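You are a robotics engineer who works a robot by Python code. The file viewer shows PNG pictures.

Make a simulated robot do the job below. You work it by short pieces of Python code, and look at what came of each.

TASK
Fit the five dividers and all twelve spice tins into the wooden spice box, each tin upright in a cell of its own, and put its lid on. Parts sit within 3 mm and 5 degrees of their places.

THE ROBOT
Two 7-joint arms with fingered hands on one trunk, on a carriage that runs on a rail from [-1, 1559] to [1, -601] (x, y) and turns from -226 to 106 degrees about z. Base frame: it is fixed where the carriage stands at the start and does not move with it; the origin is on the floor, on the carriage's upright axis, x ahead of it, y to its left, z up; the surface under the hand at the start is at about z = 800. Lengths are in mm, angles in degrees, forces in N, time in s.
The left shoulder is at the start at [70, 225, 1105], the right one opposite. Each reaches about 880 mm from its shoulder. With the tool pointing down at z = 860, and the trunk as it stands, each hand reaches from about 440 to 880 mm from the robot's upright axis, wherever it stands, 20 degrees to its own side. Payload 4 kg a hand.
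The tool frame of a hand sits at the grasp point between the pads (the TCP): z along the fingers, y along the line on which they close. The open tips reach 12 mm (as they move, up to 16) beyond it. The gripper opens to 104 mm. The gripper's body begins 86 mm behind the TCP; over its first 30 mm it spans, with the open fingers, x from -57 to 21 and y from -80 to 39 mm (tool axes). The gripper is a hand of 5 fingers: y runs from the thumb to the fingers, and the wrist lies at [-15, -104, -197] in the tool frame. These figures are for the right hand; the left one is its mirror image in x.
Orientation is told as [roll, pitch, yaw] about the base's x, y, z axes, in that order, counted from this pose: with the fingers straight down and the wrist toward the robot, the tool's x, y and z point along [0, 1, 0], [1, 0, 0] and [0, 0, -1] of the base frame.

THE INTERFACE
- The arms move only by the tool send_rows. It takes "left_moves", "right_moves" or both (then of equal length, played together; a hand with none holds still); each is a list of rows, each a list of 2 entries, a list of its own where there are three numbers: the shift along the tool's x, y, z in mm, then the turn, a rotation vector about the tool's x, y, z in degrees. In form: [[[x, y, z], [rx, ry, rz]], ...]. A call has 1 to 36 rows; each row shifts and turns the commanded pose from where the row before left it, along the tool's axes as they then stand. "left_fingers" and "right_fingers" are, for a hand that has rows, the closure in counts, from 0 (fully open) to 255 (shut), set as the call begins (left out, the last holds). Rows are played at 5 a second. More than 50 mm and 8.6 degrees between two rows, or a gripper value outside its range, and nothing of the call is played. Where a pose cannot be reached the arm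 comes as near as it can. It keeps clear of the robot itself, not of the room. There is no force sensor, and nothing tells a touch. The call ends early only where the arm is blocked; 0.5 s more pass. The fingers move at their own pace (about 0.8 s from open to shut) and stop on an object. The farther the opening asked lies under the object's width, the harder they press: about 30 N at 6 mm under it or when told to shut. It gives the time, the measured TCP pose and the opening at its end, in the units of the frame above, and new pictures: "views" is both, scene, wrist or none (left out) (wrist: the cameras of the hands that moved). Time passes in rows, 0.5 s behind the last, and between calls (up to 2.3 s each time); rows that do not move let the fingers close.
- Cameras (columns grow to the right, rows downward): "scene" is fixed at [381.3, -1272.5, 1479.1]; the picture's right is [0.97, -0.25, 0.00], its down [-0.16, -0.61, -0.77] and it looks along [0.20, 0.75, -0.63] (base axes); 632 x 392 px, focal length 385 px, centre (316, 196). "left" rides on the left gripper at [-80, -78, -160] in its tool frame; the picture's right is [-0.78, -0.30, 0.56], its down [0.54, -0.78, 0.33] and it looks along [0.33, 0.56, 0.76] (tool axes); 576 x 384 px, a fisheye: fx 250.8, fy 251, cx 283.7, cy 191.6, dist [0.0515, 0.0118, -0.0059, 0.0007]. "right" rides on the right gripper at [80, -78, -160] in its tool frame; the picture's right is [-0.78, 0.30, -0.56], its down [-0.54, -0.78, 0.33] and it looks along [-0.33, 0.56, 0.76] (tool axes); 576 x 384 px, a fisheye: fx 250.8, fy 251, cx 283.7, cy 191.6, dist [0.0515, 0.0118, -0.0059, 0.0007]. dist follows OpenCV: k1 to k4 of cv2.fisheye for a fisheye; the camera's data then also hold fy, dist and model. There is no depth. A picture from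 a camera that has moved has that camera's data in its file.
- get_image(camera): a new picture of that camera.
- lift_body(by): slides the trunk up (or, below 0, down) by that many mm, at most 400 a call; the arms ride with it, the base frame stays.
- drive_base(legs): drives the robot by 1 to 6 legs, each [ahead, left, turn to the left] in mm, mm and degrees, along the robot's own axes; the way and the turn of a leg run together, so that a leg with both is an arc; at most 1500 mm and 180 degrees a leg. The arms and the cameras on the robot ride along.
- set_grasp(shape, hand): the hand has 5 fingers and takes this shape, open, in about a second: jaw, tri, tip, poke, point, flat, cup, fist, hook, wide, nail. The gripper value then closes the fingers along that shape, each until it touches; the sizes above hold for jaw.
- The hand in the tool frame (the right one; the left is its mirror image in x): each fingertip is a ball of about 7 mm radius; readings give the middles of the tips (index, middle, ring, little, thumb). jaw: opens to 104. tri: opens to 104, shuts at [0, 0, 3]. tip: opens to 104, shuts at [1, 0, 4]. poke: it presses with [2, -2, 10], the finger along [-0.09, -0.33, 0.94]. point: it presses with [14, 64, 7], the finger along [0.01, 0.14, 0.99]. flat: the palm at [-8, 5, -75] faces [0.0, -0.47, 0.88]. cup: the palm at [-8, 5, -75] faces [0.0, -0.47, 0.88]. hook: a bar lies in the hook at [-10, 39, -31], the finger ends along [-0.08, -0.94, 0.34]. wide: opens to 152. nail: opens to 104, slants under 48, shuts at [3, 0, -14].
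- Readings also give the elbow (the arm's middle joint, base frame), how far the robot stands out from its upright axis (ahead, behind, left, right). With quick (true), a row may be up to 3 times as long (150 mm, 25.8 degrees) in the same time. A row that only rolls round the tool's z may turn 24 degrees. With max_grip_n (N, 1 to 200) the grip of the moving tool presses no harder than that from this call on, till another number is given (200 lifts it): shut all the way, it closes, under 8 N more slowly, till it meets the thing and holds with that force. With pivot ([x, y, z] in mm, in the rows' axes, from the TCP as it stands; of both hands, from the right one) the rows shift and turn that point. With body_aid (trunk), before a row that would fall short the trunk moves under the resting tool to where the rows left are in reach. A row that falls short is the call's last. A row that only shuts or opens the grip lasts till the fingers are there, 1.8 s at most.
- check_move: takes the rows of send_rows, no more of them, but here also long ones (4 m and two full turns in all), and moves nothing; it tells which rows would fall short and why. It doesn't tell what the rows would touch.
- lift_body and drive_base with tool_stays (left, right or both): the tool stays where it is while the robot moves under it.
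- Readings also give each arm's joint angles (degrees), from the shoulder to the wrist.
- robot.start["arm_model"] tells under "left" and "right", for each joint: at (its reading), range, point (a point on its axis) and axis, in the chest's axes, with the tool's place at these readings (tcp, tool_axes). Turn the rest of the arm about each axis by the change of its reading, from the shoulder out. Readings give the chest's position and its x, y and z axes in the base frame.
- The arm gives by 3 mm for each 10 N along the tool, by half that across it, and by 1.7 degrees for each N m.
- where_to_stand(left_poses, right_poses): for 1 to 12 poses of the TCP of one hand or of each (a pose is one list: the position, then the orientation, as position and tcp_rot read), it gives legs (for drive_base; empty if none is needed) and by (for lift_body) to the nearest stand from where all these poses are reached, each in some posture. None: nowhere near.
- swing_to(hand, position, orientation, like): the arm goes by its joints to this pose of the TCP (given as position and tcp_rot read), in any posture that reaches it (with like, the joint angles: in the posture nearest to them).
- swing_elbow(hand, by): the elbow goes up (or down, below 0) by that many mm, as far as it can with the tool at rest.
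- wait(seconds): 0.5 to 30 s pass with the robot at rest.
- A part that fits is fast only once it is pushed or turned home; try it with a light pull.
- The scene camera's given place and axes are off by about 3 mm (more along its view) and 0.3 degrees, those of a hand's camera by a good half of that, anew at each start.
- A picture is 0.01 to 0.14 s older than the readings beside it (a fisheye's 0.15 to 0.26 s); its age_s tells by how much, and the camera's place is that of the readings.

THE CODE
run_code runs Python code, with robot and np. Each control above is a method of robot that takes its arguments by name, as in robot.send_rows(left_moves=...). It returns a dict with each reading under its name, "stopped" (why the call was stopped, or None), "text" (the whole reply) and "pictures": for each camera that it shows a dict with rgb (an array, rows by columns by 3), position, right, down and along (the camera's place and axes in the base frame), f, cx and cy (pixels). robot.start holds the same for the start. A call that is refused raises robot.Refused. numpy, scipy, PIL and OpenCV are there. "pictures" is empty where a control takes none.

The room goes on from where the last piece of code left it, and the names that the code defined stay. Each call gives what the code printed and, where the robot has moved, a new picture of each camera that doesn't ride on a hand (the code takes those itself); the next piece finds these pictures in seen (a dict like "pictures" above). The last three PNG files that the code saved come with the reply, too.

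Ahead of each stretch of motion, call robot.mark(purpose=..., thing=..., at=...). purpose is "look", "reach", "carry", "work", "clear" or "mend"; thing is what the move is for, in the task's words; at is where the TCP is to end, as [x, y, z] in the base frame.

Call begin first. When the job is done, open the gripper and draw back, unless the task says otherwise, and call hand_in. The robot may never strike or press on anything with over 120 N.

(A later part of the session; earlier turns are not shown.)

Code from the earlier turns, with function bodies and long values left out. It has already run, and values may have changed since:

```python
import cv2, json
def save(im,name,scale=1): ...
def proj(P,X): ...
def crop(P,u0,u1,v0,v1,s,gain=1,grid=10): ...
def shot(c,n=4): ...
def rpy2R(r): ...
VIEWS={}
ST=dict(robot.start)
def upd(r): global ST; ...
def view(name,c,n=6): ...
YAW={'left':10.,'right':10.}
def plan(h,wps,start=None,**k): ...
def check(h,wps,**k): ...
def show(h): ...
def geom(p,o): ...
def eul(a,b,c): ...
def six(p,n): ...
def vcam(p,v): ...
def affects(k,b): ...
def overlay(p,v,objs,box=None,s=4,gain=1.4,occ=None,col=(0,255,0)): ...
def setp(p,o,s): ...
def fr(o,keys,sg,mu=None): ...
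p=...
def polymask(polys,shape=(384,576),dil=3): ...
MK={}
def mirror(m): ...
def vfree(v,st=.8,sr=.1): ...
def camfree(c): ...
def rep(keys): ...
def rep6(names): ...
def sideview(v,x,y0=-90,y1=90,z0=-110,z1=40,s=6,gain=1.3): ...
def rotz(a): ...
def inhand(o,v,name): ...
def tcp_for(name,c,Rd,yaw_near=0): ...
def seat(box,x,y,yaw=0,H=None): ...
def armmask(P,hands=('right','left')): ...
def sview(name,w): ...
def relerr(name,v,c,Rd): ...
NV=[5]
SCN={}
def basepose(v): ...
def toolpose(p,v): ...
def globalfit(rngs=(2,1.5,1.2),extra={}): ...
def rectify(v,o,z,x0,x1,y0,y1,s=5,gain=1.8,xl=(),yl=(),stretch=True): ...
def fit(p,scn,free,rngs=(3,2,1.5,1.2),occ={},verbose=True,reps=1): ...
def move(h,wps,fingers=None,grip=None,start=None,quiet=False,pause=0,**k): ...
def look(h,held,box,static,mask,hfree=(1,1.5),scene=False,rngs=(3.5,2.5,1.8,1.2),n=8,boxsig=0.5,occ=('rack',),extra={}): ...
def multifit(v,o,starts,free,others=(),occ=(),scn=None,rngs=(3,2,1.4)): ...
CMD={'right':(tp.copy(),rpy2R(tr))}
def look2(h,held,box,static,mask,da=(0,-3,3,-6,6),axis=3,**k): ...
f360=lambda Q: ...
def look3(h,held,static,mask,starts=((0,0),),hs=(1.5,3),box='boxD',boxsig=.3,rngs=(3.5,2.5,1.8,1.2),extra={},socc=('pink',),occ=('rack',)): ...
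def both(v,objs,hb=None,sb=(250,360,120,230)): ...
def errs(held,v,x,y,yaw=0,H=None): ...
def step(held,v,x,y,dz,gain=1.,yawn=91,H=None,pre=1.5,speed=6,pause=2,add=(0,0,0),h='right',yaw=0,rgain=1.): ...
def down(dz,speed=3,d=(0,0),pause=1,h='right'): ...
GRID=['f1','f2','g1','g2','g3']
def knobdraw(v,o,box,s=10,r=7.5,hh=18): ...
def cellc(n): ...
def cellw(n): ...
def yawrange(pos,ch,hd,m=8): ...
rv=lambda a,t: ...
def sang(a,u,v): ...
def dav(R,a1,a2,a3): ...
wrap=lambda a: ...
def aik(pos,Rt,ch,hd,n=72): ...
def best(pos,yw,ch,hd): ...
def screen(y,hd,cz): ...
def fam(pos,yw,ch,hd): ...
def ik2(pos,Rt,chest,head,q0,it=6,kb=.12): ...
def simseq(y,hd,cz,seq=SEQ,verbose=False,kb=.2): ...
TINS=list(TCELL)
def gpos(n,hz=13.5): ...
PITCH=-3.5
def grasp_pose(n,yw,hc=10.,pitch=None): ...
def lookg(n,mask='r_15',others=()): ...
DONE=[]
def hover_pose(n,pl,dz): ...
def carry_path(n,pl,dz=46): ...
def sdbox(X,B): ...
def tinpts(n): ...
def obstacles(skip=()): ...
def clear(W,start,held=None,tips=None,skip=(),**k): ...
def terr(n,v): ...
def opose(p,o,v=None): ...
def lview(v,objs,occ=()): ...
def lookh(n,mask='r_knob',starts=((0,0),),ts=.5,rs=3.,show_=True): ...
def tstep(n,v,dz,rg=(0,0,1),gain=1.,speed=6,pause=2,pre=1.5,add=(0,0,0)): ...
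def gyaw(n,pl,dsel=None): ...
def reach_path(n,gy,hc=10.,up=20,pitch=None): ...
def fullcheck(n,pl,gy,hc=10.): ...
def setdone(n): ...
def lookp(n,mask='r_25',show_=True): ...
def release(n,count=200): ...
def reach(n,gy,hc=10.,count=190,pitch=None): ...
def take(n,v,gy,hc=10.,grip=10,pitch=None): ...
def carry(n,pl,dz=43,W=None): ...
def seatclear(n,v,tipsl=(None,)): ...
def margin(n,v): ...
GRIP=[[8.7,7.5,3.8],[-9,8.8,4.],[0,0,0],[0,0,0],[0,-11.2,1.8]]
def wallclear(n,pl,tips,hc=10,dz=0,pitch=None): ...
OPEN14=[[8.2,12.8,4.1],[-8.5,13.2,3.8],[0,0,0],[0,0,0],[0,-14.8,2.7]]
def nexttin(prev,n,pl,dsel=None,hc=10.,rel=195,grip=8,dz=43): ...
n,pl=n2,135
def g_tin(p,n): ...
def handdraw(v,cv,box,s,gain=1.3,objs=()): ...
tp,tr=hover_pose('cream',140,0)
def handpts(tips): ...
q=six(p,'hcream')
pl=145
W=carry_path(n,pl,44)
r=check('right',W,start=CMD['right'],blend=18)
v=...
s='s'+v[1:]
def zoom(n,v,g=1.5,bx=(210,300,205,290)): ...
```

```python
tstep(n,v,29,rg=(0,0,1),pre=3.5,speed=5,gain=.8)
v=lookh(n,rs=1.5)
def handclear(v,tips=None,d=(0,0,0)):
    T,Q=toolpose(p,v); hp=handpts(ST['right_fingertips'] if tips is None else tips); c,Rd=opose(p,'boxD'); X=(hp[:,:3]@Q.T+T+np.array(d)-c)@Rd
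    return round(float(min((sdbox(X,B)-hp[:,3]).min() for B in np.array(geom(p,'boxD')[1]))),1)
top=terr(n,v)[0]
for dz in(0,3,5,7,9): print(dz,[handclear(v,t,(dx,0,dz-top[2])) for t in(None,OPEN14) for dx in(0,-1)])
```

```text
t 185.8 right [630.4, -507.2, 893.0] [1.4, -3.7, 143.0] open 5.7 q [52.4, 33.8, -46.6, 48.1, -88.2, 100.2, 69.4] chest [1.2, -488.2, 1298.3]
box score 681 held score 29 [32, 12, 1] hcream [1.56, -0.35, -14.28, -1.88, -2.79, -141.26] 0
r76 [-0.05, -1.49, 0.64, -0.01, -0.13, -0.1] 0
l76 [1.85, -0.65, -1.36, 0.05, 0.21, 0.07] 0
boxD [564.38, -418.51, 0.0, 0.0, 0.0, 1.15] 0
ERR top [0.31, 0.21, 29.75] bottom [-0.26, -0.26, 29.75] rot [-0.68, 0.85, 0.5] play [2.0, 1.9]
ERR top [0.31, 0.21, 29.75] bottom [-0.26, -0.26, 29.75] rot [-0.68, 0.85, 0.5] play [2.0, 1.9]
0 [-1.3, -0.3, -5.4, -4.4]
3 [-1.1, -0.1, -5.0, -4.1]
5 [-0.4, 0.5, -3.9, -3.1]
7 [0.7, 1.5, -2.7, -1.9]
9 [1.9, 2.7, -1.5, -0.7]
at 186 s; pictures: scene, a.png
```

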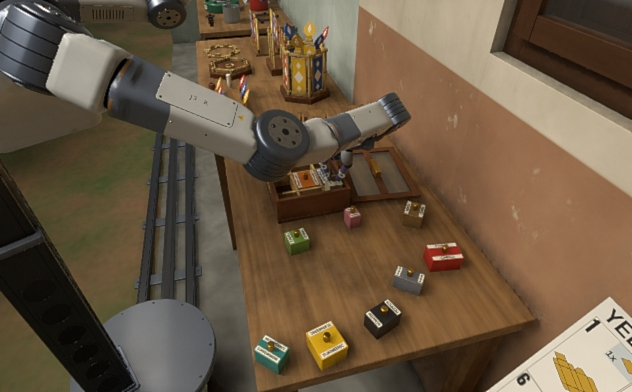

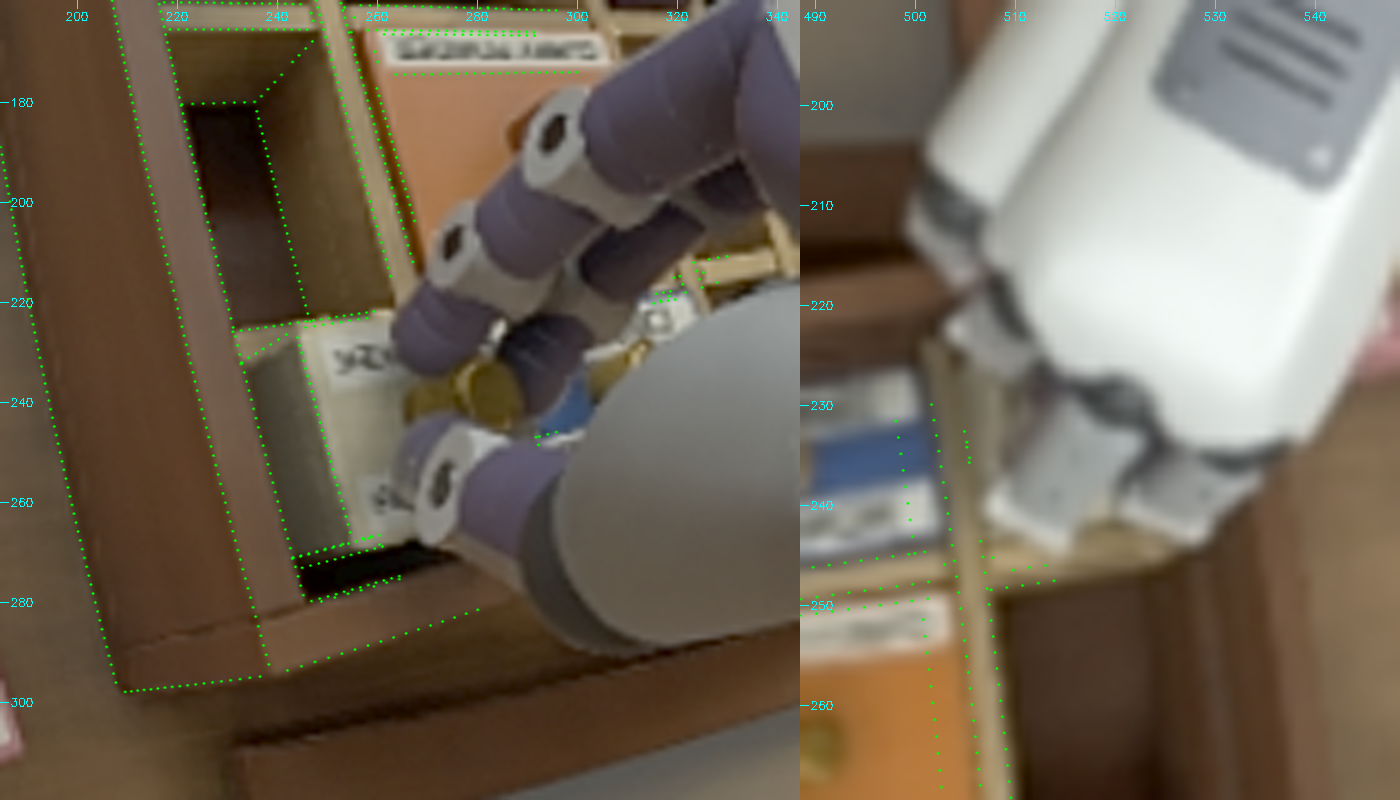

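```python
T,Q=CMD['right']; r0=f360(Q); g=T+[-1.3,.3,-(top[2]-6.2)]; rr=r0+[0,0,-2.5]
move('right',[(g,rr,8)],start=(T,Q),blend=0,pause=2); CMD['right']=(g,rpy2R(rr))
v=lookh(n,rs=1.); print([handclear(v,t) for t in(None,OPEN14)]); zoom(n,v)
CMD['right']=toolpose(p,v)
n2='teal'; pl2=73; gy=gyaw(n2,pl2,43); W=reach_path(n2,gy,10); fullcheck(n2,pl2,gy); print(gy)
for a in range(60,100,5): print(a,[[round(float(wallclear('teal',a,t,10,dz)),1) for t in(GRIP,OPEN14)] for dz in(0,3,6,9)])
for a in (-90,-80,-70,-60): print(a,[[round(float(wallclear('teal',a,t,10,dz)),1) for t in(GRIP,OPEN14)] for dz in(0,3,6,9)])
```

```text
t 187.1 right [628.6, -507.9, 870.6] [1.6, -3.8, 140.6] open 5.7 q [51.0, 32.8, -46.6, 45.6, -88.5, 97.2, 68.6] chest [1.2, -488.2, 1298.3]
box score 685 held score 7 [7, 3] hcream [2.15, -0.92, -14.18, -1.67, -2.91, -141.03] 0
r77 [0.82, -1.04, -0.45, 0.03, -0.26, -0.14] 0
l77 [2.12, -0.7, -1.31, 0.05, 0.24, 0.08] 0
boxD [564.36, -418.49, 0.0, 0.0, 0.0, 1.18] 0
ERR top [-0.7, 1.22, 6.23] bottom [-1.21, 0.91, 6.24] rot [-0.49, 0.74, -1.77] play [2.0, 1.9]
[0.3, -1.9]
28 rows: every row is in reach
right fingertips at the last pose, as now bent (base frame): [[618.0, -322.0, 861.0], [635.0, -325.0, 860.0], [645.0, -347.0, 929.0], [656.0, -353.0, 934.0], [621.0, -341.0, 860.0]]
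116.27335212984045
60 [[-2.5, -3.9], [-1.7, -3.4], [-1.2, -3.1], [-0.6, -2.0]]
65 [[-0.9, -2.1], [-0.2, -1.5], [0.2, -1.3], [0.7, -0.5]]
70 [[0.9, -1.1], [1.5, 0.0], [1.8, 0.6], [2.2, 1.3]]
75 [[2.7, -1.1], [3.3, 0.1], [3.4, 0.9], [3.8, 2.1]]
80 [[1.7, -2.3], [2.8, -0.8], [4.1, 0.3], [5.1, 1.0]]
85 [[0.8, -3.2], [1.9, -1.8], [3.2, -0.6], [4.1, 0.1]]
90 [[0.0, -3.8], [1.2, -2.6], [2.4, -1.4], [3.4, -0.6]]
95 [[-0.6, -4.3], [0.7, -3.1], [1.9, -2.0], [2.8, -1.1]]
-90 [[2.2, -0.9], [2.9, -0.8], [3.7, 0.0], [5.1, 1.6]]
-80 [[2.2, -0.8], [2.9, -0.7], [3.7, 0.1], [5.1, 1.6]]
-70 [[1.5, -0.1], [1.7, 0.1], [2.1, 0.8], [3.2, 2.1]]
-60 [[-0.9, -3.0], [-0.5, -2.6], [0.0, -1.9], [1.5, -0.4]]
at 187 s; pictures: scene, a.png
```

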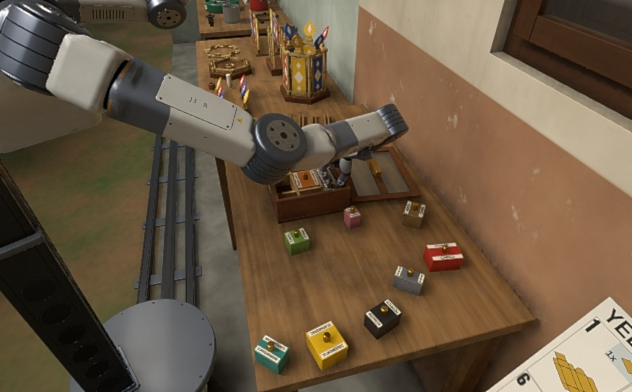

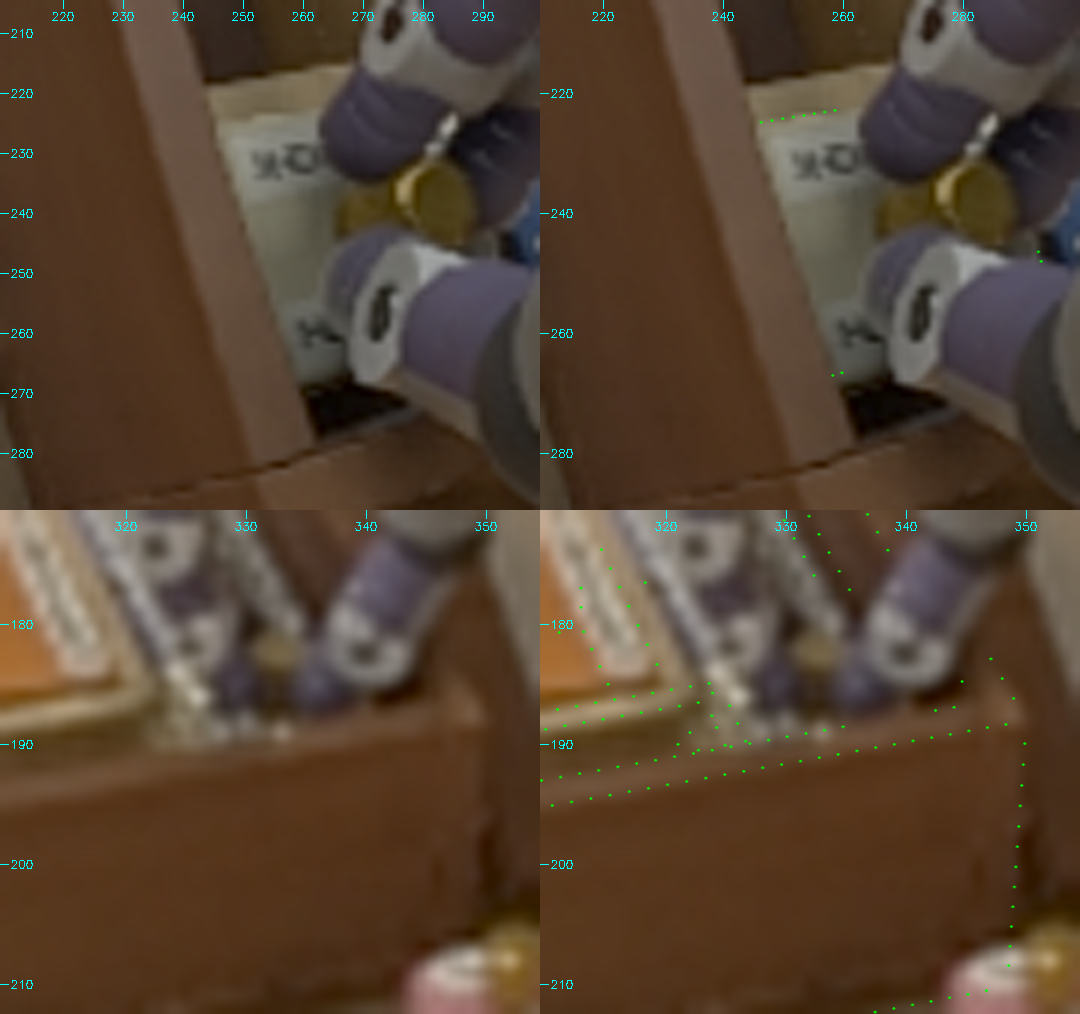

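```python
release(n,226)
NV[0]+=1; v='r%d'%NV[0]; P=view(v,'right',10); P['mask']=MK['r_15']; s='s%d'%NV[0]; sview(s,v)
scn={v:['boxD','lid']+GRID+['s'+o for o in DONE]}
fit(p,scn,{**vfree(v,1.5,.15),**fr('boxD','xy',.5),'boxD.c':(None,.3)},rngs=(3,2,1.3),reps=2); rep6([v,'boxD'])
im=knobdraw(v,'scream',(230,320,200,290),8,6,16); save(im,'a.png'); print(handclear(v))
```

```text
t 187.9 right [628.5, -508.0, 870.8] [1.6, -3.8, 140.6] open 9.3 q [51.0, 32.9, -46.6, 45.6, -88.5, 97.2, 68.6] chest [1.1, -488.2, 1298.3]
[[9.0, 11.3, 4.2], [-9.0, 13.1, 3.5], [-25.7, -3.9, -65.8], [-36.5, -5.8, -70.5], [-0.6, -13.0, 3.1]]
median res 0.22 px, n=1029, score 664 
r78 [0.74, -0.97, -0.21, 0.02, -0.28, -0.05] 0
boxD [564.02, -418.54, 0.0, 0.0, 0.0, 1.21] 0
-1.2
at 188 s; pictures: scene, a.png
```

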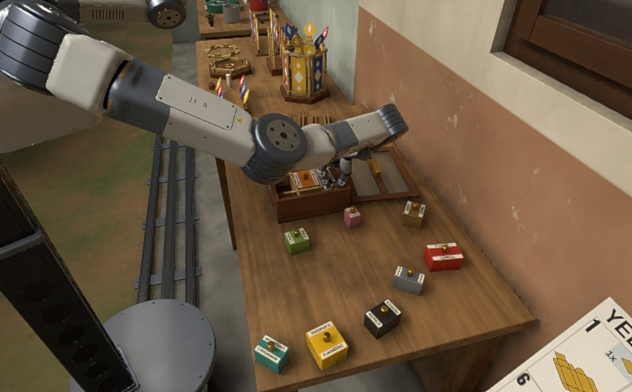

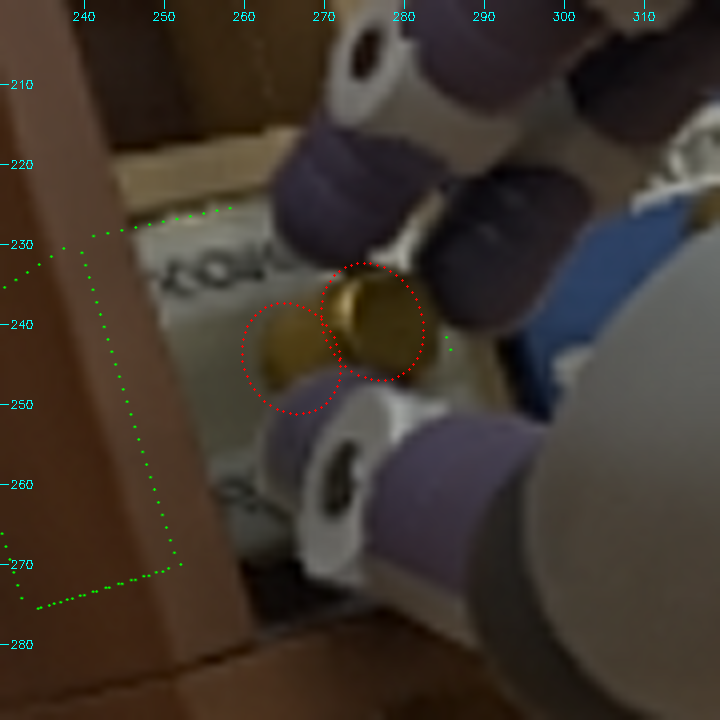

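```python
KN=np.array([-1.0,1.3,3.3]); CMD['right']=toolpose(p,v)
n,pl='teal',76; gy=gyaw(n,pl,43); W=reach_path(n,gy); clear(W,CMD['right'],blend=15)
reach(n,gy,count=226); v=lookp(n,'r_15'); T,Q=toolpose(p,v); print('off',(grasp_pose(n,gy)[0]-T).round(1))
P=shot('left',6); save(crop(P,400,576,190,340,4,1.4),'b.png')
```

```text
hand {'boxD': np.float64(-0.1), 'scream': np.float64(-1.7), 'teal': np.float64(6.9)} tin {}
t 191.6 right [395.6, -900.6, 871.0] [-0.1, -3.5, 119.4] open 11.6 q [-4.2, 101.0, -65.7, 85.3, -16.0, 59.4, 22.5] chest [1.2, -488.2, 1298.3]
r79 [-0.03, -2.05, -0.99, 0.13, -0.06, -0.08] 0
teal [396.1, -901.47, 0.0, 0.0, 0.0, 44.18] 0
score 259
off [  0.4  -0.3 -17.4]
at 192 s; pictures: scene, a.png, b.png
```

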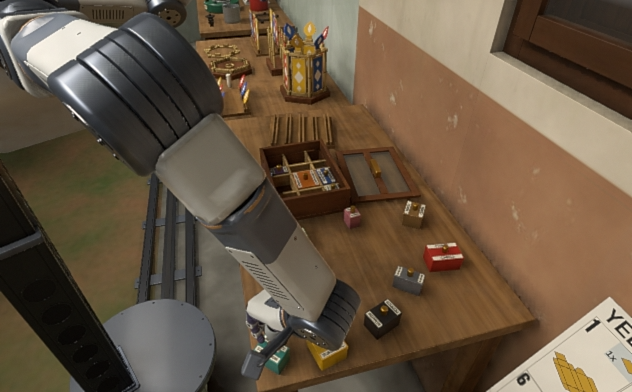

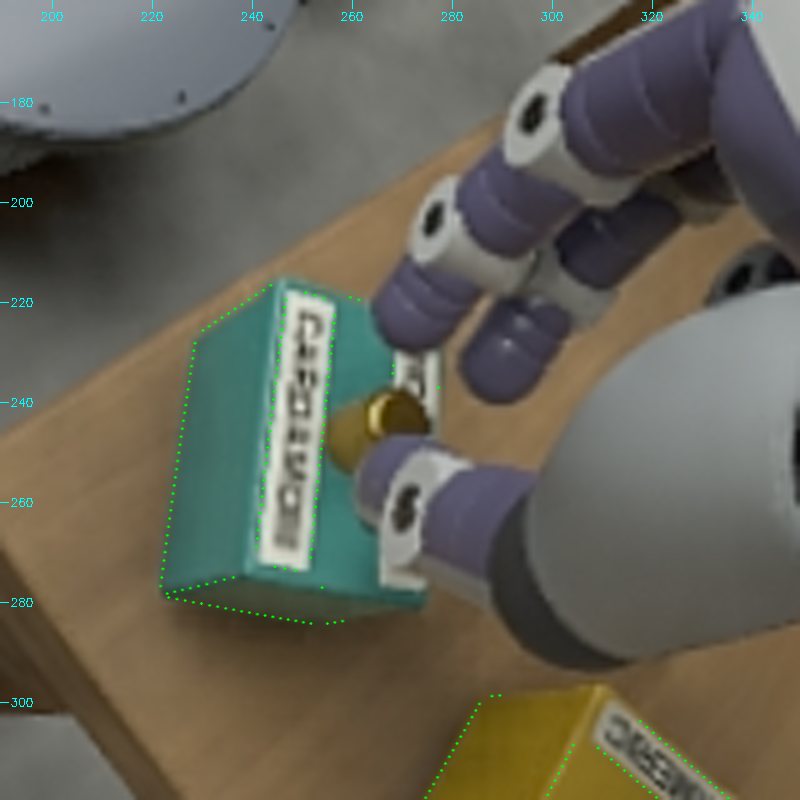

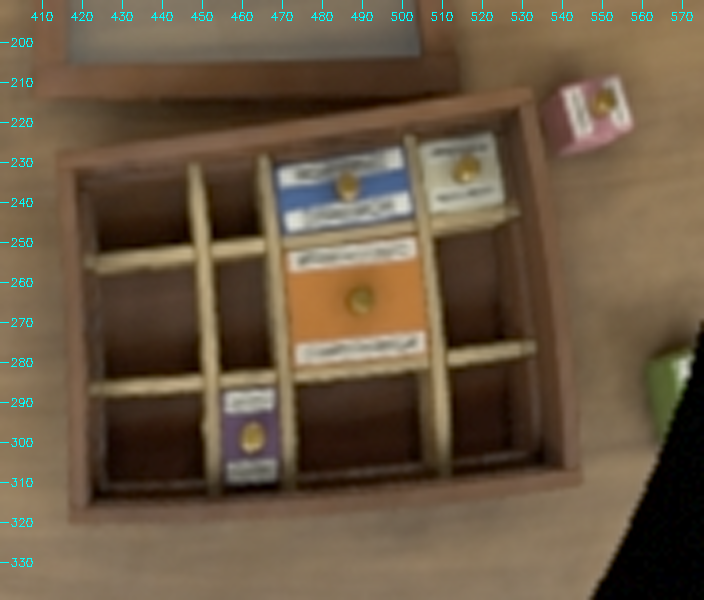

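```python
def take(n,v,gy,hc=10.,grip=8,pitch=None,opn=None):
    g,r=grasp_pose(n,gy,hc,pitch); T,Q=toolpose(p,v); r0=f360(Q); YAW['right']=r0[2]
    r=np.where(np.abs(r-r0)<[.5,.5,1.5],r0,r); g=g+(rpy2R(grasp_pose(n,gy,hc,pitch)[1])-rpy2R(r))@KN
    W=[(g,r,10)] if opn is None else [(np.r_[g[:2],T[2]-2],r,1.5),(g,r,10)]
    move('right',W,start=(T,Q),blend=0,quiet=True,fingers=opn); CMD['right']=(g,rpy2R(r))
    upd(robot.send_rows(right_moves=[[[0,0,0],[0,0,0]]]*3,right_fingers=255,max_grip_n=grip,views='none')); show('right'); print(ST['right_fingertips'])
    return lookg(n,'r_knob')
def lookg(n,mask='r_knob'):
    NV[0]+=1; v='r%d'%NV[0]; P=view(v,'right',10); P['mask']=MK[mask]; s='s%d'%NV[0]; sview(s,v)
    st=[o for o in TINS if o!=n and o not in DONE]; s0=six(p,n); scn={v:['boxD','lid']+st}
    fit(p,scn,vfree(v,1.2,.15),rngs=(3,2,1.3),reps=2,verbose=False,occ={v:[n]}); o=six(p,v); best=None
    for dc in(0,-5,5,-10,10):
        setp(p,n,s0+[0,0,0,0,0,dc]); setp(p,v,o)
        fit(p,{v:[n],s:[n]},{**{v+'.'+k:(o[i],.5) for i,k in enumerate('xyz')},n+'.x':(s0[0],1.5),n+'.y':(s0[1],1.5),n+'.c':(s0[5],8),n+'.a':(0,.5),n+'.b':(0,.5)},rngs=(2.5,2,1.3),reps=3,verbose=False)
        if best is None or fit.score>best[0]+.5: best=(fit.score,six(p,n),six(p,v))
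    setp(p,n,best[1]); setp(p,v,best[2]); SCN[v]=scn; print('score %.0f spin %.1f'%(best[0],best[1][5]-s0[5])); rep6([v,n]); inhand(n,v,'h'+n); return v
v=take(n,v,gyaw(n,pl,43),opn=200)
save(overlay(p,v,[n],(200,340,170,320),5,1.3),'a.png')
W=carry_path(n,pl,43); print(W[-1]); clear(W,CMD['right'],n,blend=18); check('right',W,start=CMD['right'],blend=18);
```

```text
t 194.4 right [396.8, -902.1, 853.7] [-0.1, -3.5, 119.4] open 2.9 q [-4.5, 98.0, -64.9, 82.8, -17.5, 59.2, 23.0] chest [1.1, -488.2, 1298.3]
[[9.1, 9.3, 4.0], [-9.5, 9.4, 5.0], [-25.0, -6.8, -58.7], [-36.0, -7.8, -64.2], [0.3, -9.9, 3.3]]
score 59 spin -2.2
r80 [-0.69, -1.21, -1.07, 0.04, 0.0, -0.09] 0
teal [396.18, -900.82, 0.0, -0.02, 0.94, 42.0] 0
hteal [1.11, -1.18, -13.41, -3.44, 1.81, -77.37] 0
(array([ 622.4, -334.4,  906.6]), array([-1. , -3.8, 78.6]), 12)
hand {} tin {'boxD': np.float64(7.3), 'f2': np.float64(7.2), 'g1': np.float64(6.8)}
21 rows: every row is in reach
right fingertips at the last pose, as now bent (base frame): [[616.0, -323.0, 903.0], [634.0, -326.0, 902.0], [644.0, -349.0, 965.0], [655.0, -353.0, 971.0], [621.0, -343.0, 903.0]]
at 194 s; pictures: scene, a.png
```

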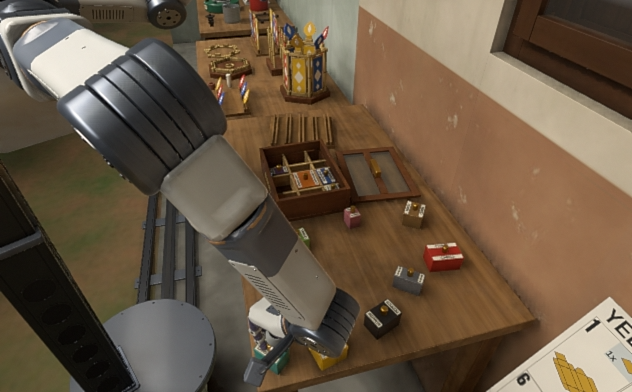

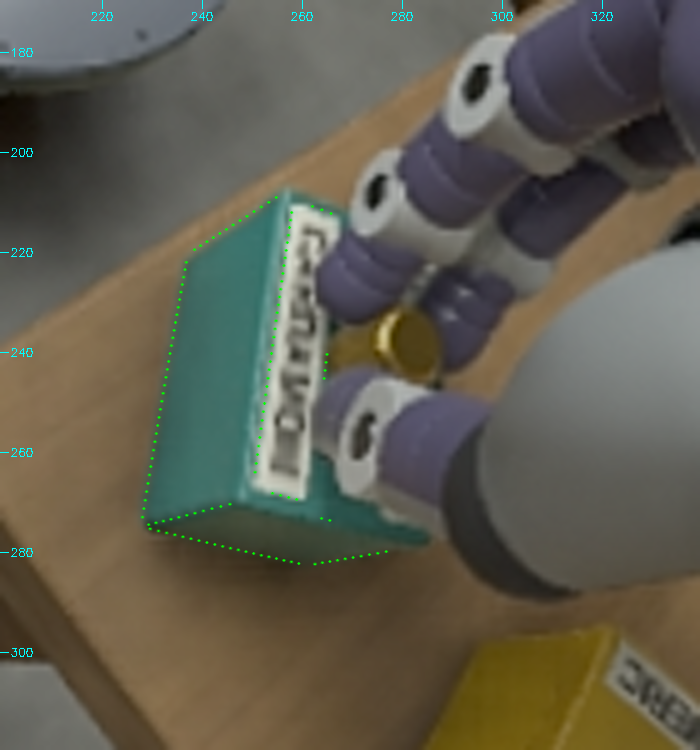

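```python
v=carry(n,pl); margin(n,v)
```

```text
t 199.7 right [623.2, -333.8, 906.4] [-0.7, -3.7, 78.5] open 3.5 q [39.0, 28.2, -39.4, 79.1, -118.8, 59.8, 151.3] chest [0.2, -486.0, 1299.4]
[[9.2, 8.7, 3.0], [-7.9, 8.4, 3.9], [-25.0, -5.2, -64.8], [-36.6, -5.0, -70.9], [-1.1, -9.6, 3.6]]
box score 1055 held score 78 [82, 11, 17] hteal [0.87, -0.61, -13.54, -3.82, 4.56, -75.05] 0
r81 [-0.23, -0.1, 0.04, -0.09, -0.06, -0.05] 0
l81 [0.84, -0.69, -1.51, 0.02, 0.1, 0.08] 0
boxD [564.08, -418.55, 0.0, 0.0, 0.0, 1.19] 0
ERR top [-0.29, 0.41, 42.26] bottom [-2.2, -0.05, 42.31] rot [-0.56, 2.85, 2.4] play [2.0, 1.3]
margin [-1.3  0.6]
at 200 s; pictures: scene, a.png
```

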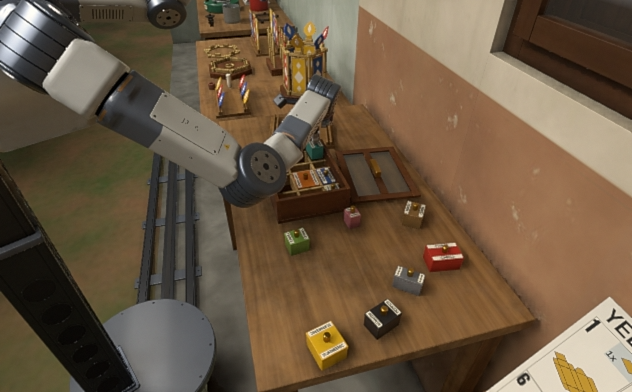

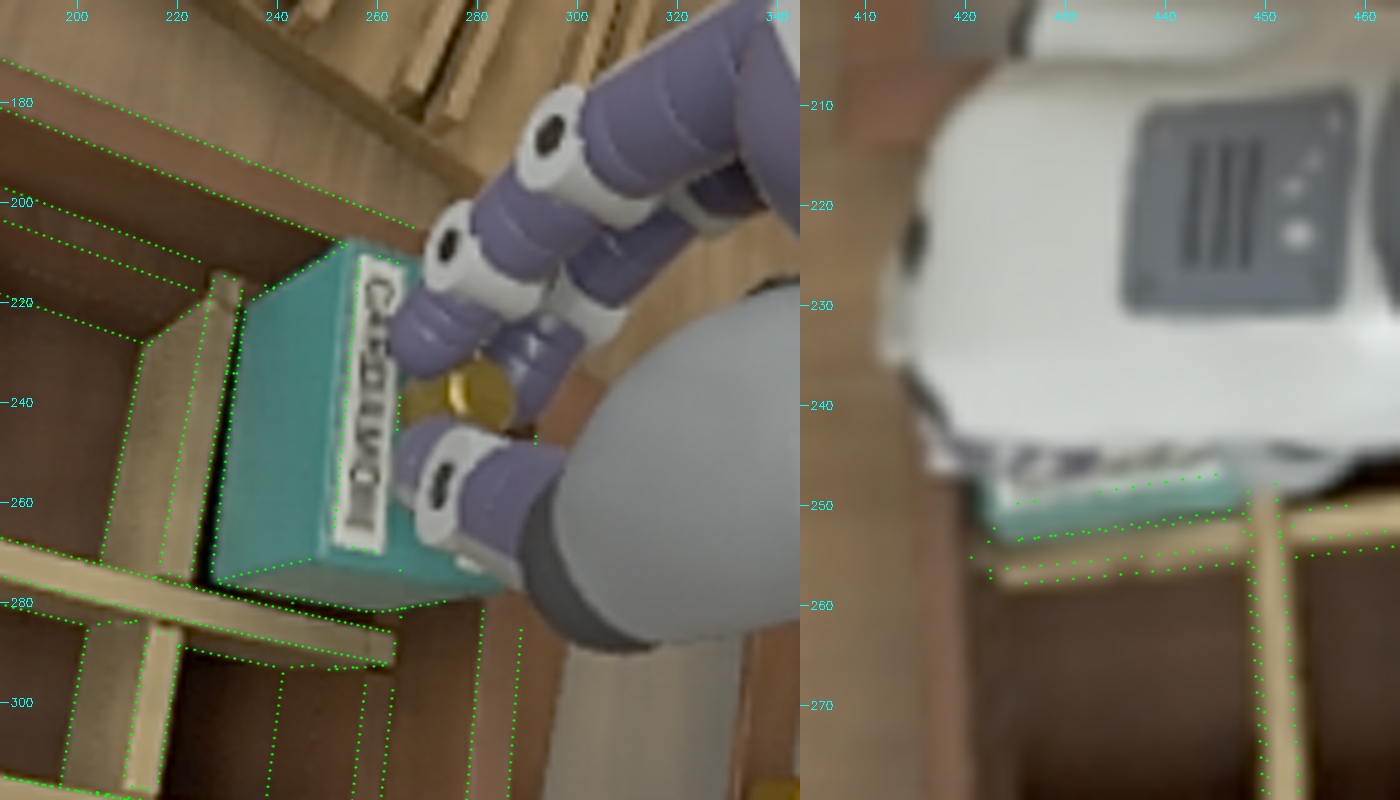

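```python
tstep(n,v,38.5,rg=(.85,.85,1),pre=None,speed=3); v=lookh(n)
if margin(n,v).min()>0.1:
    tstep(n,v,29,rg=(0,0,0),gain=.8,pre=1); v=lookh(n,rs=1.)
    top=terr(n,v)[0]
    for dz in(0,2,4,6): print(dz,[handclear(v,t,(0,dy,dz-top[2])) for t in(None,OPEN14) for dy in(0,-.7)])
```

```text
t 201.4 right [622.9, -334.8, 902.9] [-3.1, -4.6, 76.3] open 1.9 q [37.1, 28.8, -39.5, 82.0, -123.3, 57.3, 155.1] chest [0.2, -486.1, 1299.4]
box score 1087 held score 68 [83, 14, 10] hteal [1.15, -0.36, -13.99, -1.2, 3.8, -75.77] 0
r82 [-1.16, 0.38, -0.4, -0.12, -0.01, -0.03] 0
l82 [0.6, -0.87, -1.42, 0.07, 0.08, 0.07] 0
boxD [564.11, -418.55, 0.0, 0.0, 0.0, 1.19] 0
ERR top [-0.65, 0.78, 38.58] bottom [-0.39, 2.42, 38.62] rot [2.44, -0.36, -0.72] play [2.0, 1.3]
margin [ 1.3 -1.3]
at 201 s; pictures: scene, a.png
```

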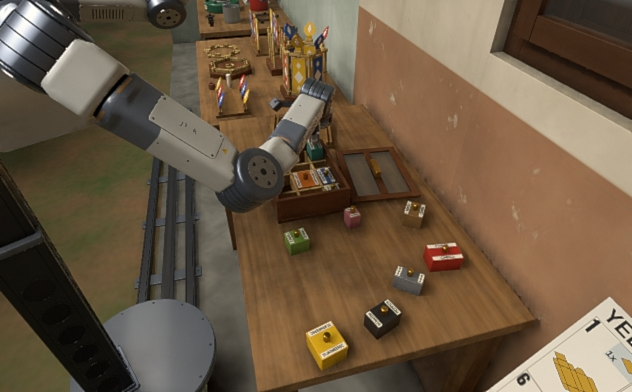

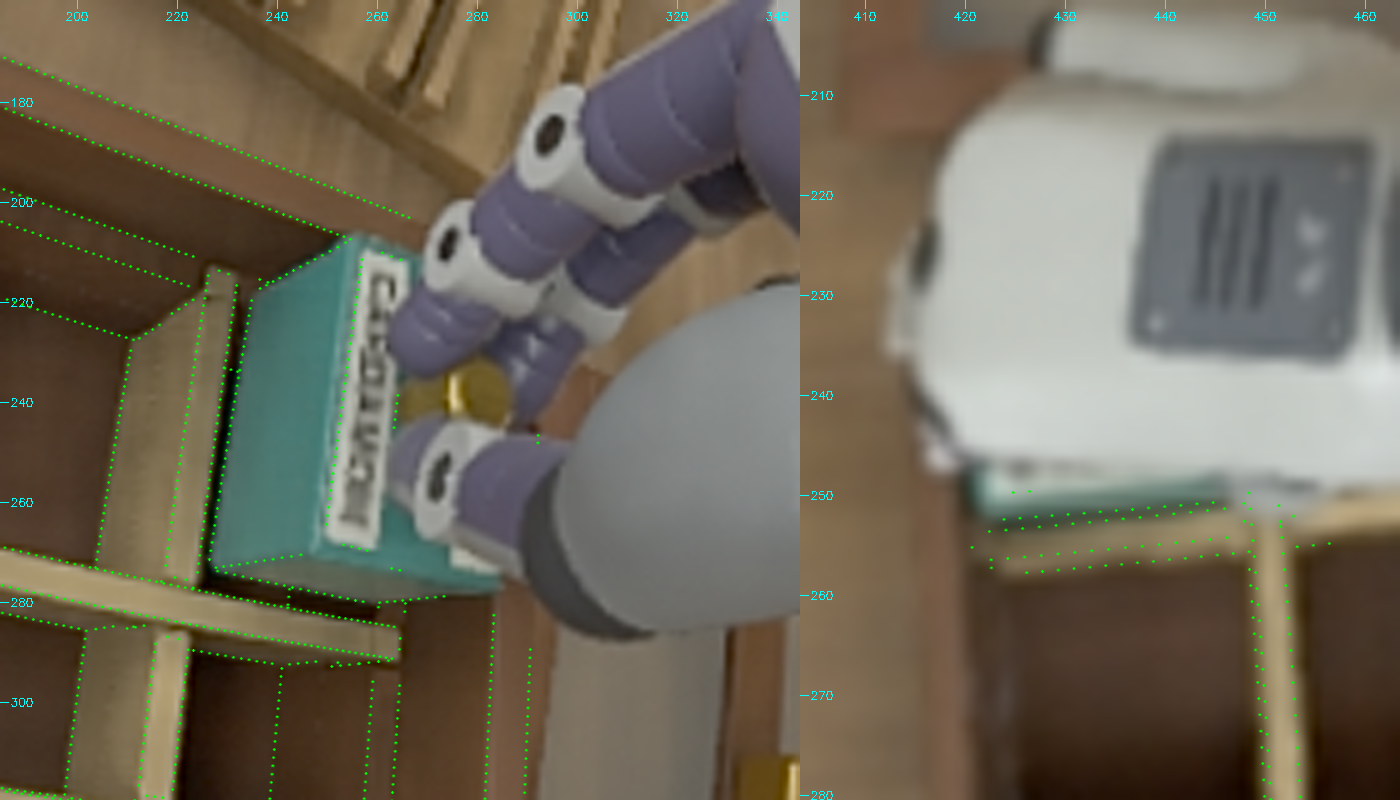

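```python
print(ST['right_fingertips'])
bx=(215,305,200,290)
A=np.concatenate([overlay(p,'r81',[],bx,7,1.5) if 0 else crop(VIEWS['r81'],*bx,7,1.5),crop(VIEWS[v],*bx,7,1.5)],1)
P=shot('right',10)
B=np.concatenate([crop(P,*bx,7,1.5),overlay(p,v,['hteal'],bx,7,1.5)],1)
save(np.concatenate([A,B],0),'a.png')
```

```text
[[9.2, 8.7, 3.0], [-7.9, 8.4, 3.9], [-25.0, -5.2, -64.8], [-36.6, -5.0, -70.9], [0.0, -10.1, 3.0]]
at 201 s; pictures: a.png
```

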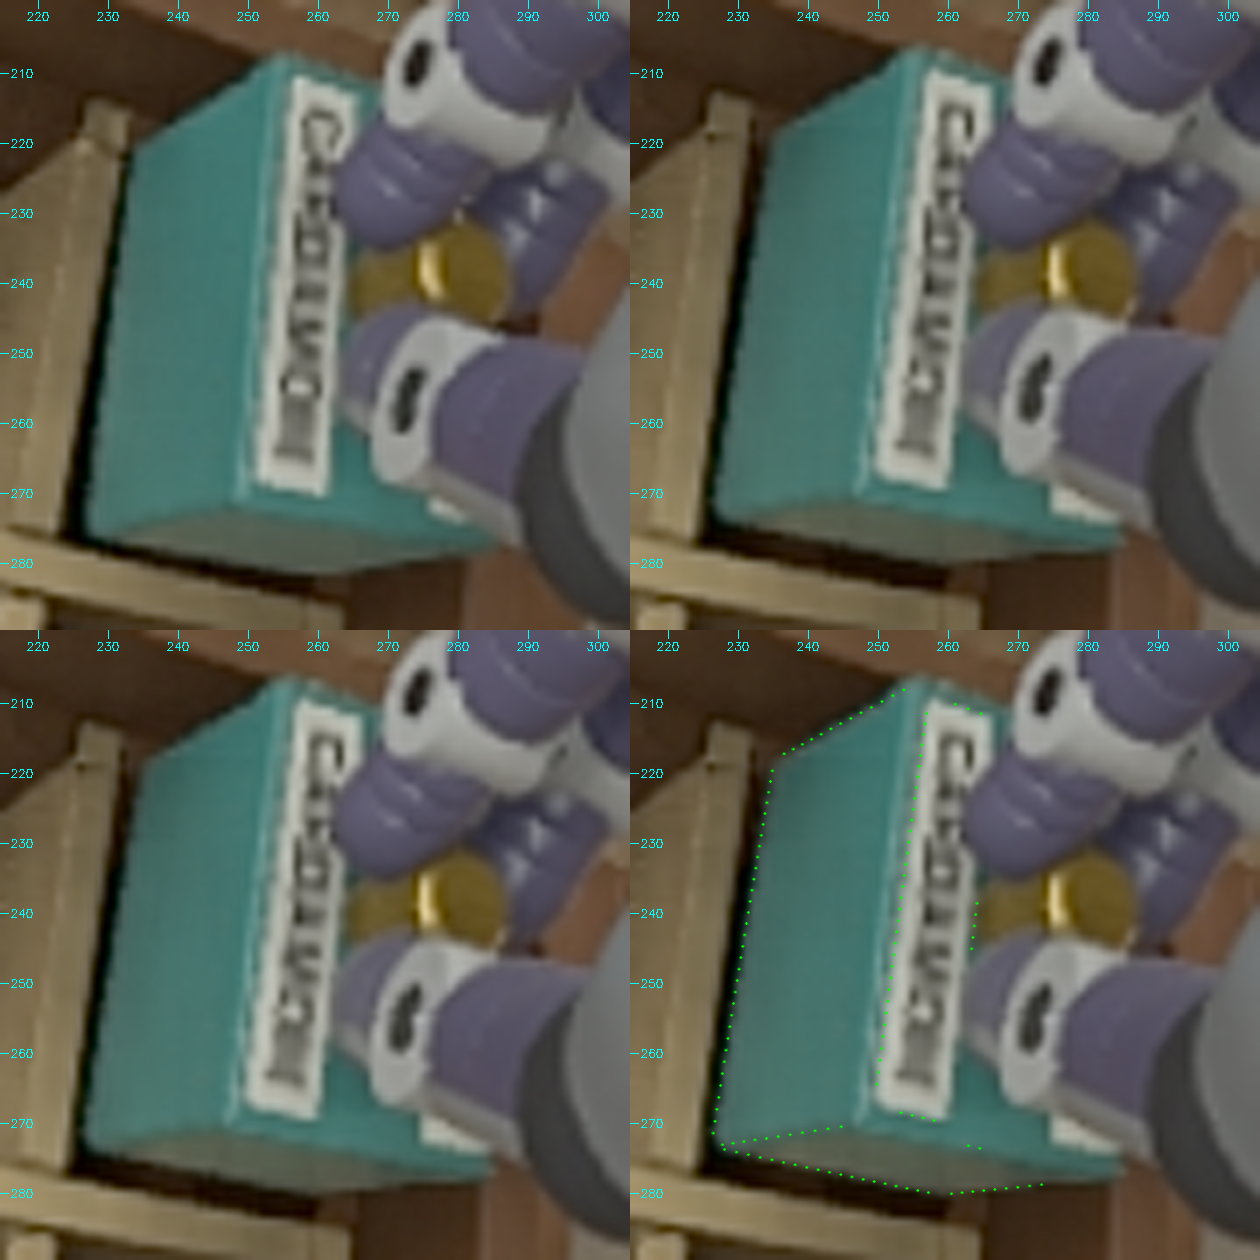

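```python
tstep(n,v,38.2,rg=(.7,.7,.8),pre=None,speed=3); v=lookh(n); print(ST['right_fingertips'])
if margin(n,v).min()>0.1:
    tstep(n,v,29,rg=(0,0,0),gain=.8,pre=1); v=lookh(n,rs=1.)
    top=terr(n,v)[0]
    for dz in(0,2,4,6): print(dz,[handclear(v,t,(0,dy,dz-top[2])) for t in(None,OPEN14) for dy in(0,-.7)])
```

```text
t 202.7 right [623.7, -333.0, 902.3] [-3.0, -3.2, 76.8] open 1.9 q [38.2, 28.3, -40.1, 80.9, -123.3, 58.7, 154.8] chest [0.2, -486.1, 1299.4]
box score 1063 held score 71 [81, 17, 9] hteal [1.3, -0.48, -14.35, -1.15, 3.89, -75.97] 0
r83 [-0.21, -0.85, -0.02, -0.14, -0.08, -0.02] 0
l83 [0.85, -0.72, -1.73, 0.04, 0.1, 0.08] 0
boxD [564.16, -418.55, 0.0, 0.0, 0.0, 1.18] 0
ERR top [1.09, 0.73, 37.96] bottom [1.05, 1.46, 37.97] rot [1.08, 0.07, -0.38] play [2.0, 1.3]
[[9.2, 8.7, 3.0], [-7.9, 8.4, 3.9], [-25.0, -5.2, -64.8], [-36.6, -5.0, -70.9], [0.0, -10.1, 3.0]]
margin [ 0.8 -0.3]
at 203 s; pictures: scene, a.png
```

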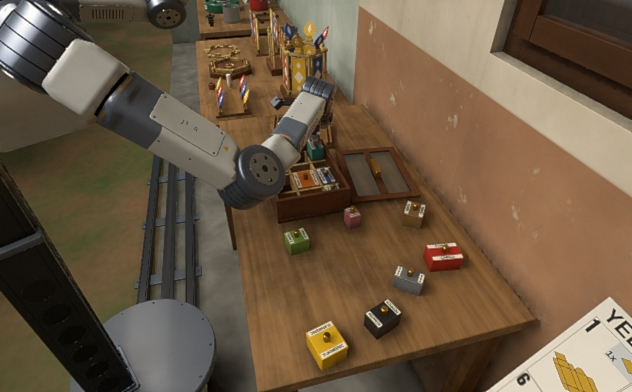

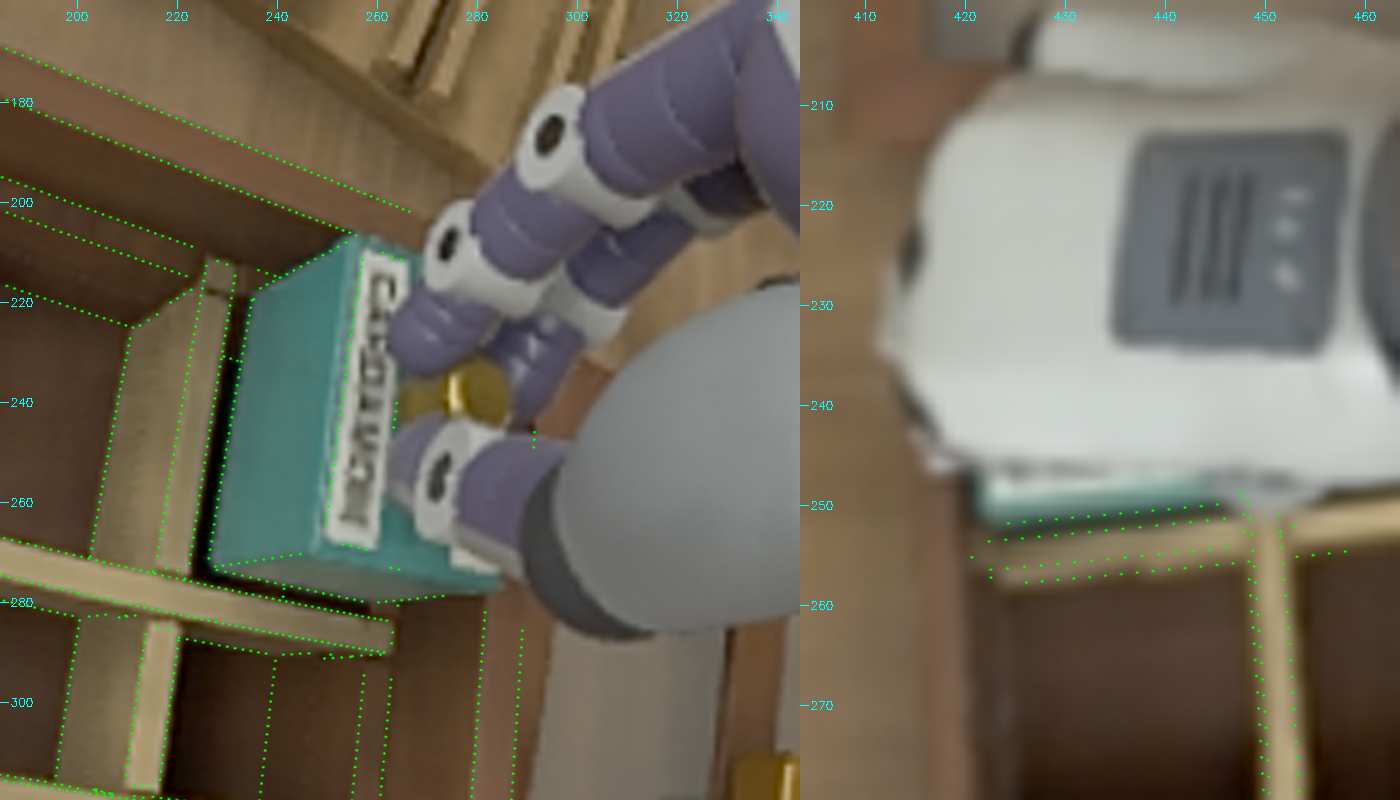

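```python
tstep(n,v,30,rg=(0,0,0),gain=1.0,pre=.3,speed=4); v=lookh(n,rs=1.)
top=terr(n,v)[0]; print(ST['right_fingertips'])
for dz in(0,2,4,6): print(dz,[handclear(v,t,(0,dy,dz-top[2])) for t in(None,OPEN14) for dy in(0,-.7)])
```

```text
t 203.8 right [622.3, -336.0, 892.9] [-3.0, -3.3, 76.8] open 1.9 q [37.5, 28.2, -40.1, 80.3, -123.3, 57.7, 154.0] chest [0.2, -486.1, 1299.4]
box score 1071 held score 51 [62, 13, 9] hteal [1.05, -0.36, -14.46, -1.96, 4.9, -76.49] 0
r84 [-0.17, 0.64, 0.11, -0.08, -0.04, -0.03] 0
l84 [0.97, -0.65, -1.59, 0.04, 0.11, 0.07] 0
boxD [564.2, -418.56, 0.0, 0.0, 0.0, 1.17] 0
ERR top [-0.25, -0.75, 28.97] bottom [-1.02, -0.47, 28.98] rot [0.39, 1.14, -0.87] play [2.0, 1.3]
ERR top [-0.25, -0.75, 28.97] bottom [-1.02, -0.47, 28.98] rot [0.39, 1.14, -0.87] play [2.0, 1.3]
[[9.2, 8.7, 3.0], [-7.9, 8.4, 3.9], [-25.0, -5.2, -64.8], [-36.6, -5.0, -70.9], [0.0, -10.1, 3.0]]
0 [3.8, 4.4, 0.0, 0.7]
2 [4.8, 5.4, 1.0, 1.7]
4 [5.6, 5.6, 1.8, 2.4]
6 [5.7, 5.7, 2.3, 3.0]
at 204 s; pictures: scene, a.png
```

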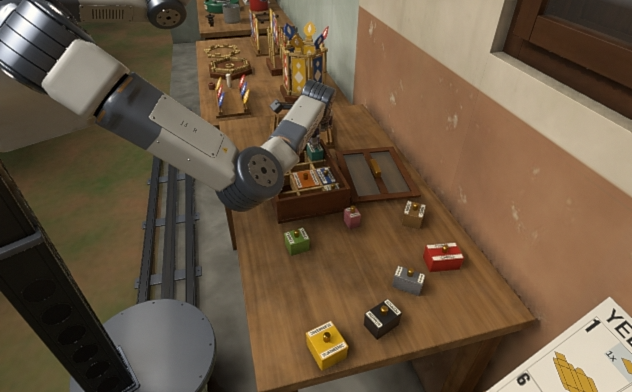

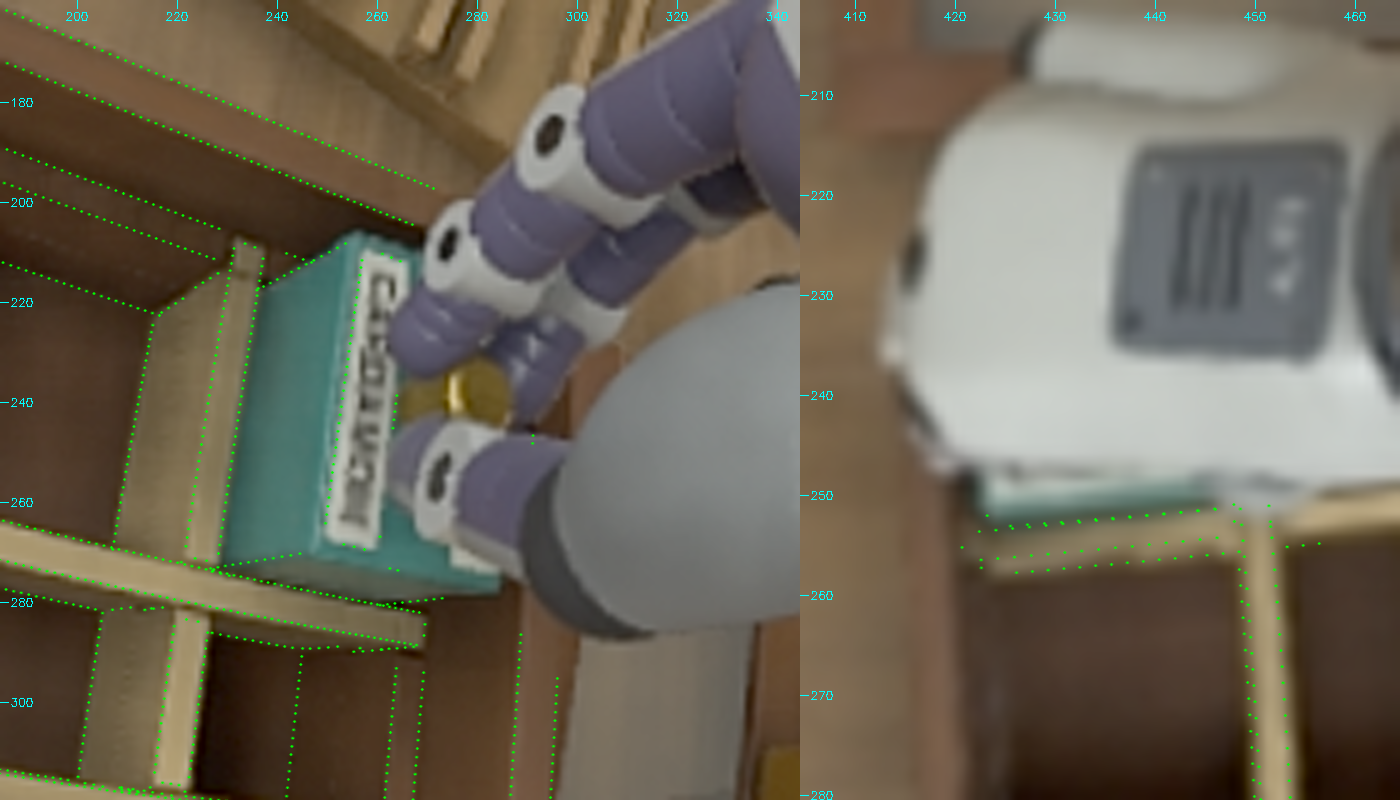

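```python
down(top[2]-.8,10,d=(.1,0),pause=2)
v=lookh(n,rs=1.); print(handclear(v),handclear(v,OPEN14))
CMD['right']=toolpose(p,v)
for n2,pl2,ds in[('green',46,7),('black',30,19),('grey',90,-41),('grey',110,-41),('pink',100,-85),('pink',100,95),('red',100,-99),('brown',55,-37),('yellow',50,-77),('yellow',0,103)]:
    print(n2,pl2,round(gyaw(n2,pl2,ds)),end=': '); W=reach_path(n2,gyaw(n2,pl2,ds)); g,r=grasp_pose(n2,gyaw(n2,pl2,ds)); c=cellw(n2)+[0,0,13.5]; rp=[0,PITCH,pl2]
    rows=plan('right',W[1:3]+[(g,r),(np.r_[g[:2],948],r),(np.r_[c[:2],950],rp),(c,rp)],start=CMD['right'],blend=0,vmax=70,wmax=12,acc=200)
    print(len(rows),robot.check_move(right_moves=rows[:36])['text'].split('right fingertips')[0].strip()[:330])
```

```text
t 205.1 right [622.9, -335.7, 866.1] [-3.0, -3.2, 76.8] open 1.9 q [36.2, 27.0, -40.5, 76.8, -123.2, 54.7, 151.3] chest [0.1, -486.1, 1299.4]
box score 1038 held score 23 [32, 3] hteal [1.09, -0.47, -14.47, -2.02, 4.98, -76.43] 0
r85 [0.2, -0.1, -0.24, -0.07, -0.04, -0.07] 0
l85 [0.96, -0.77, -1.66, 0.06, 0.09, 0.06] 0
boxD [564.22, -418.56, 0.0, 0.0, 0.0, 1.17] 0
ERR top [0.41, -1.5, 1.69] bottom [-0.43, -1.27, 1.7] rot [0.33, 1.25, -0.84] play [2.0, 1.3]
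5.0 1.6
green 46 52: 11 every row is in reach
black 30 49: 18 right hand would fall short: row 18 (row 18: joint 1, 2 at its end (1 is at the shoulder); short by 45.0 mm and 0.0 degrees; another posture of the arm reaches the last pose; with body_aid the robot looks for a place from which the rows are in reach)
grey 90 49: 18 every row is in reach
grey 110 69: 18 every row is in reach
pink 100 15: 17 right hand would fall short: row 6, 7, 8 (row 6: joint 5, 7 at its end (1 is at the shoulder); short by 38.0 mm and 12.0 degrees; another posture of the arm reaches the last pose; with body_aid the robot looks for a place from which the rows are in reach)
pink 100 195: 22 every row is in reach
red 100 1: 19 every row is in reach
brown 55 18: 16 every row is in reach
yellow 50 -27: 22 right hand would fall short: row 8, 9, 10, 11, 12, 13, 14, 15, 16, 17, 18, 19, 20, 21 (row 8: joint 5, 7 at its end (1 is at the shoulder); short by 29.0 mm and 6.0 degrees; another posture of the arm reaches the last pose; with body_aid the robot looks for a place from which the rows are in reach)
yellow 0 103: 21 right hand would fall short: row 18, 19, 20, 21 (row 18: joint 1, 2 at its end (1 is at the shoulder); short by 12.0 mm and 2.0 degrees; another posture of the arm reaches the last pose; with body_aid the robot looks for a place from which the rows are in reach)
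at 205 s; pictures: scene, a.png
```

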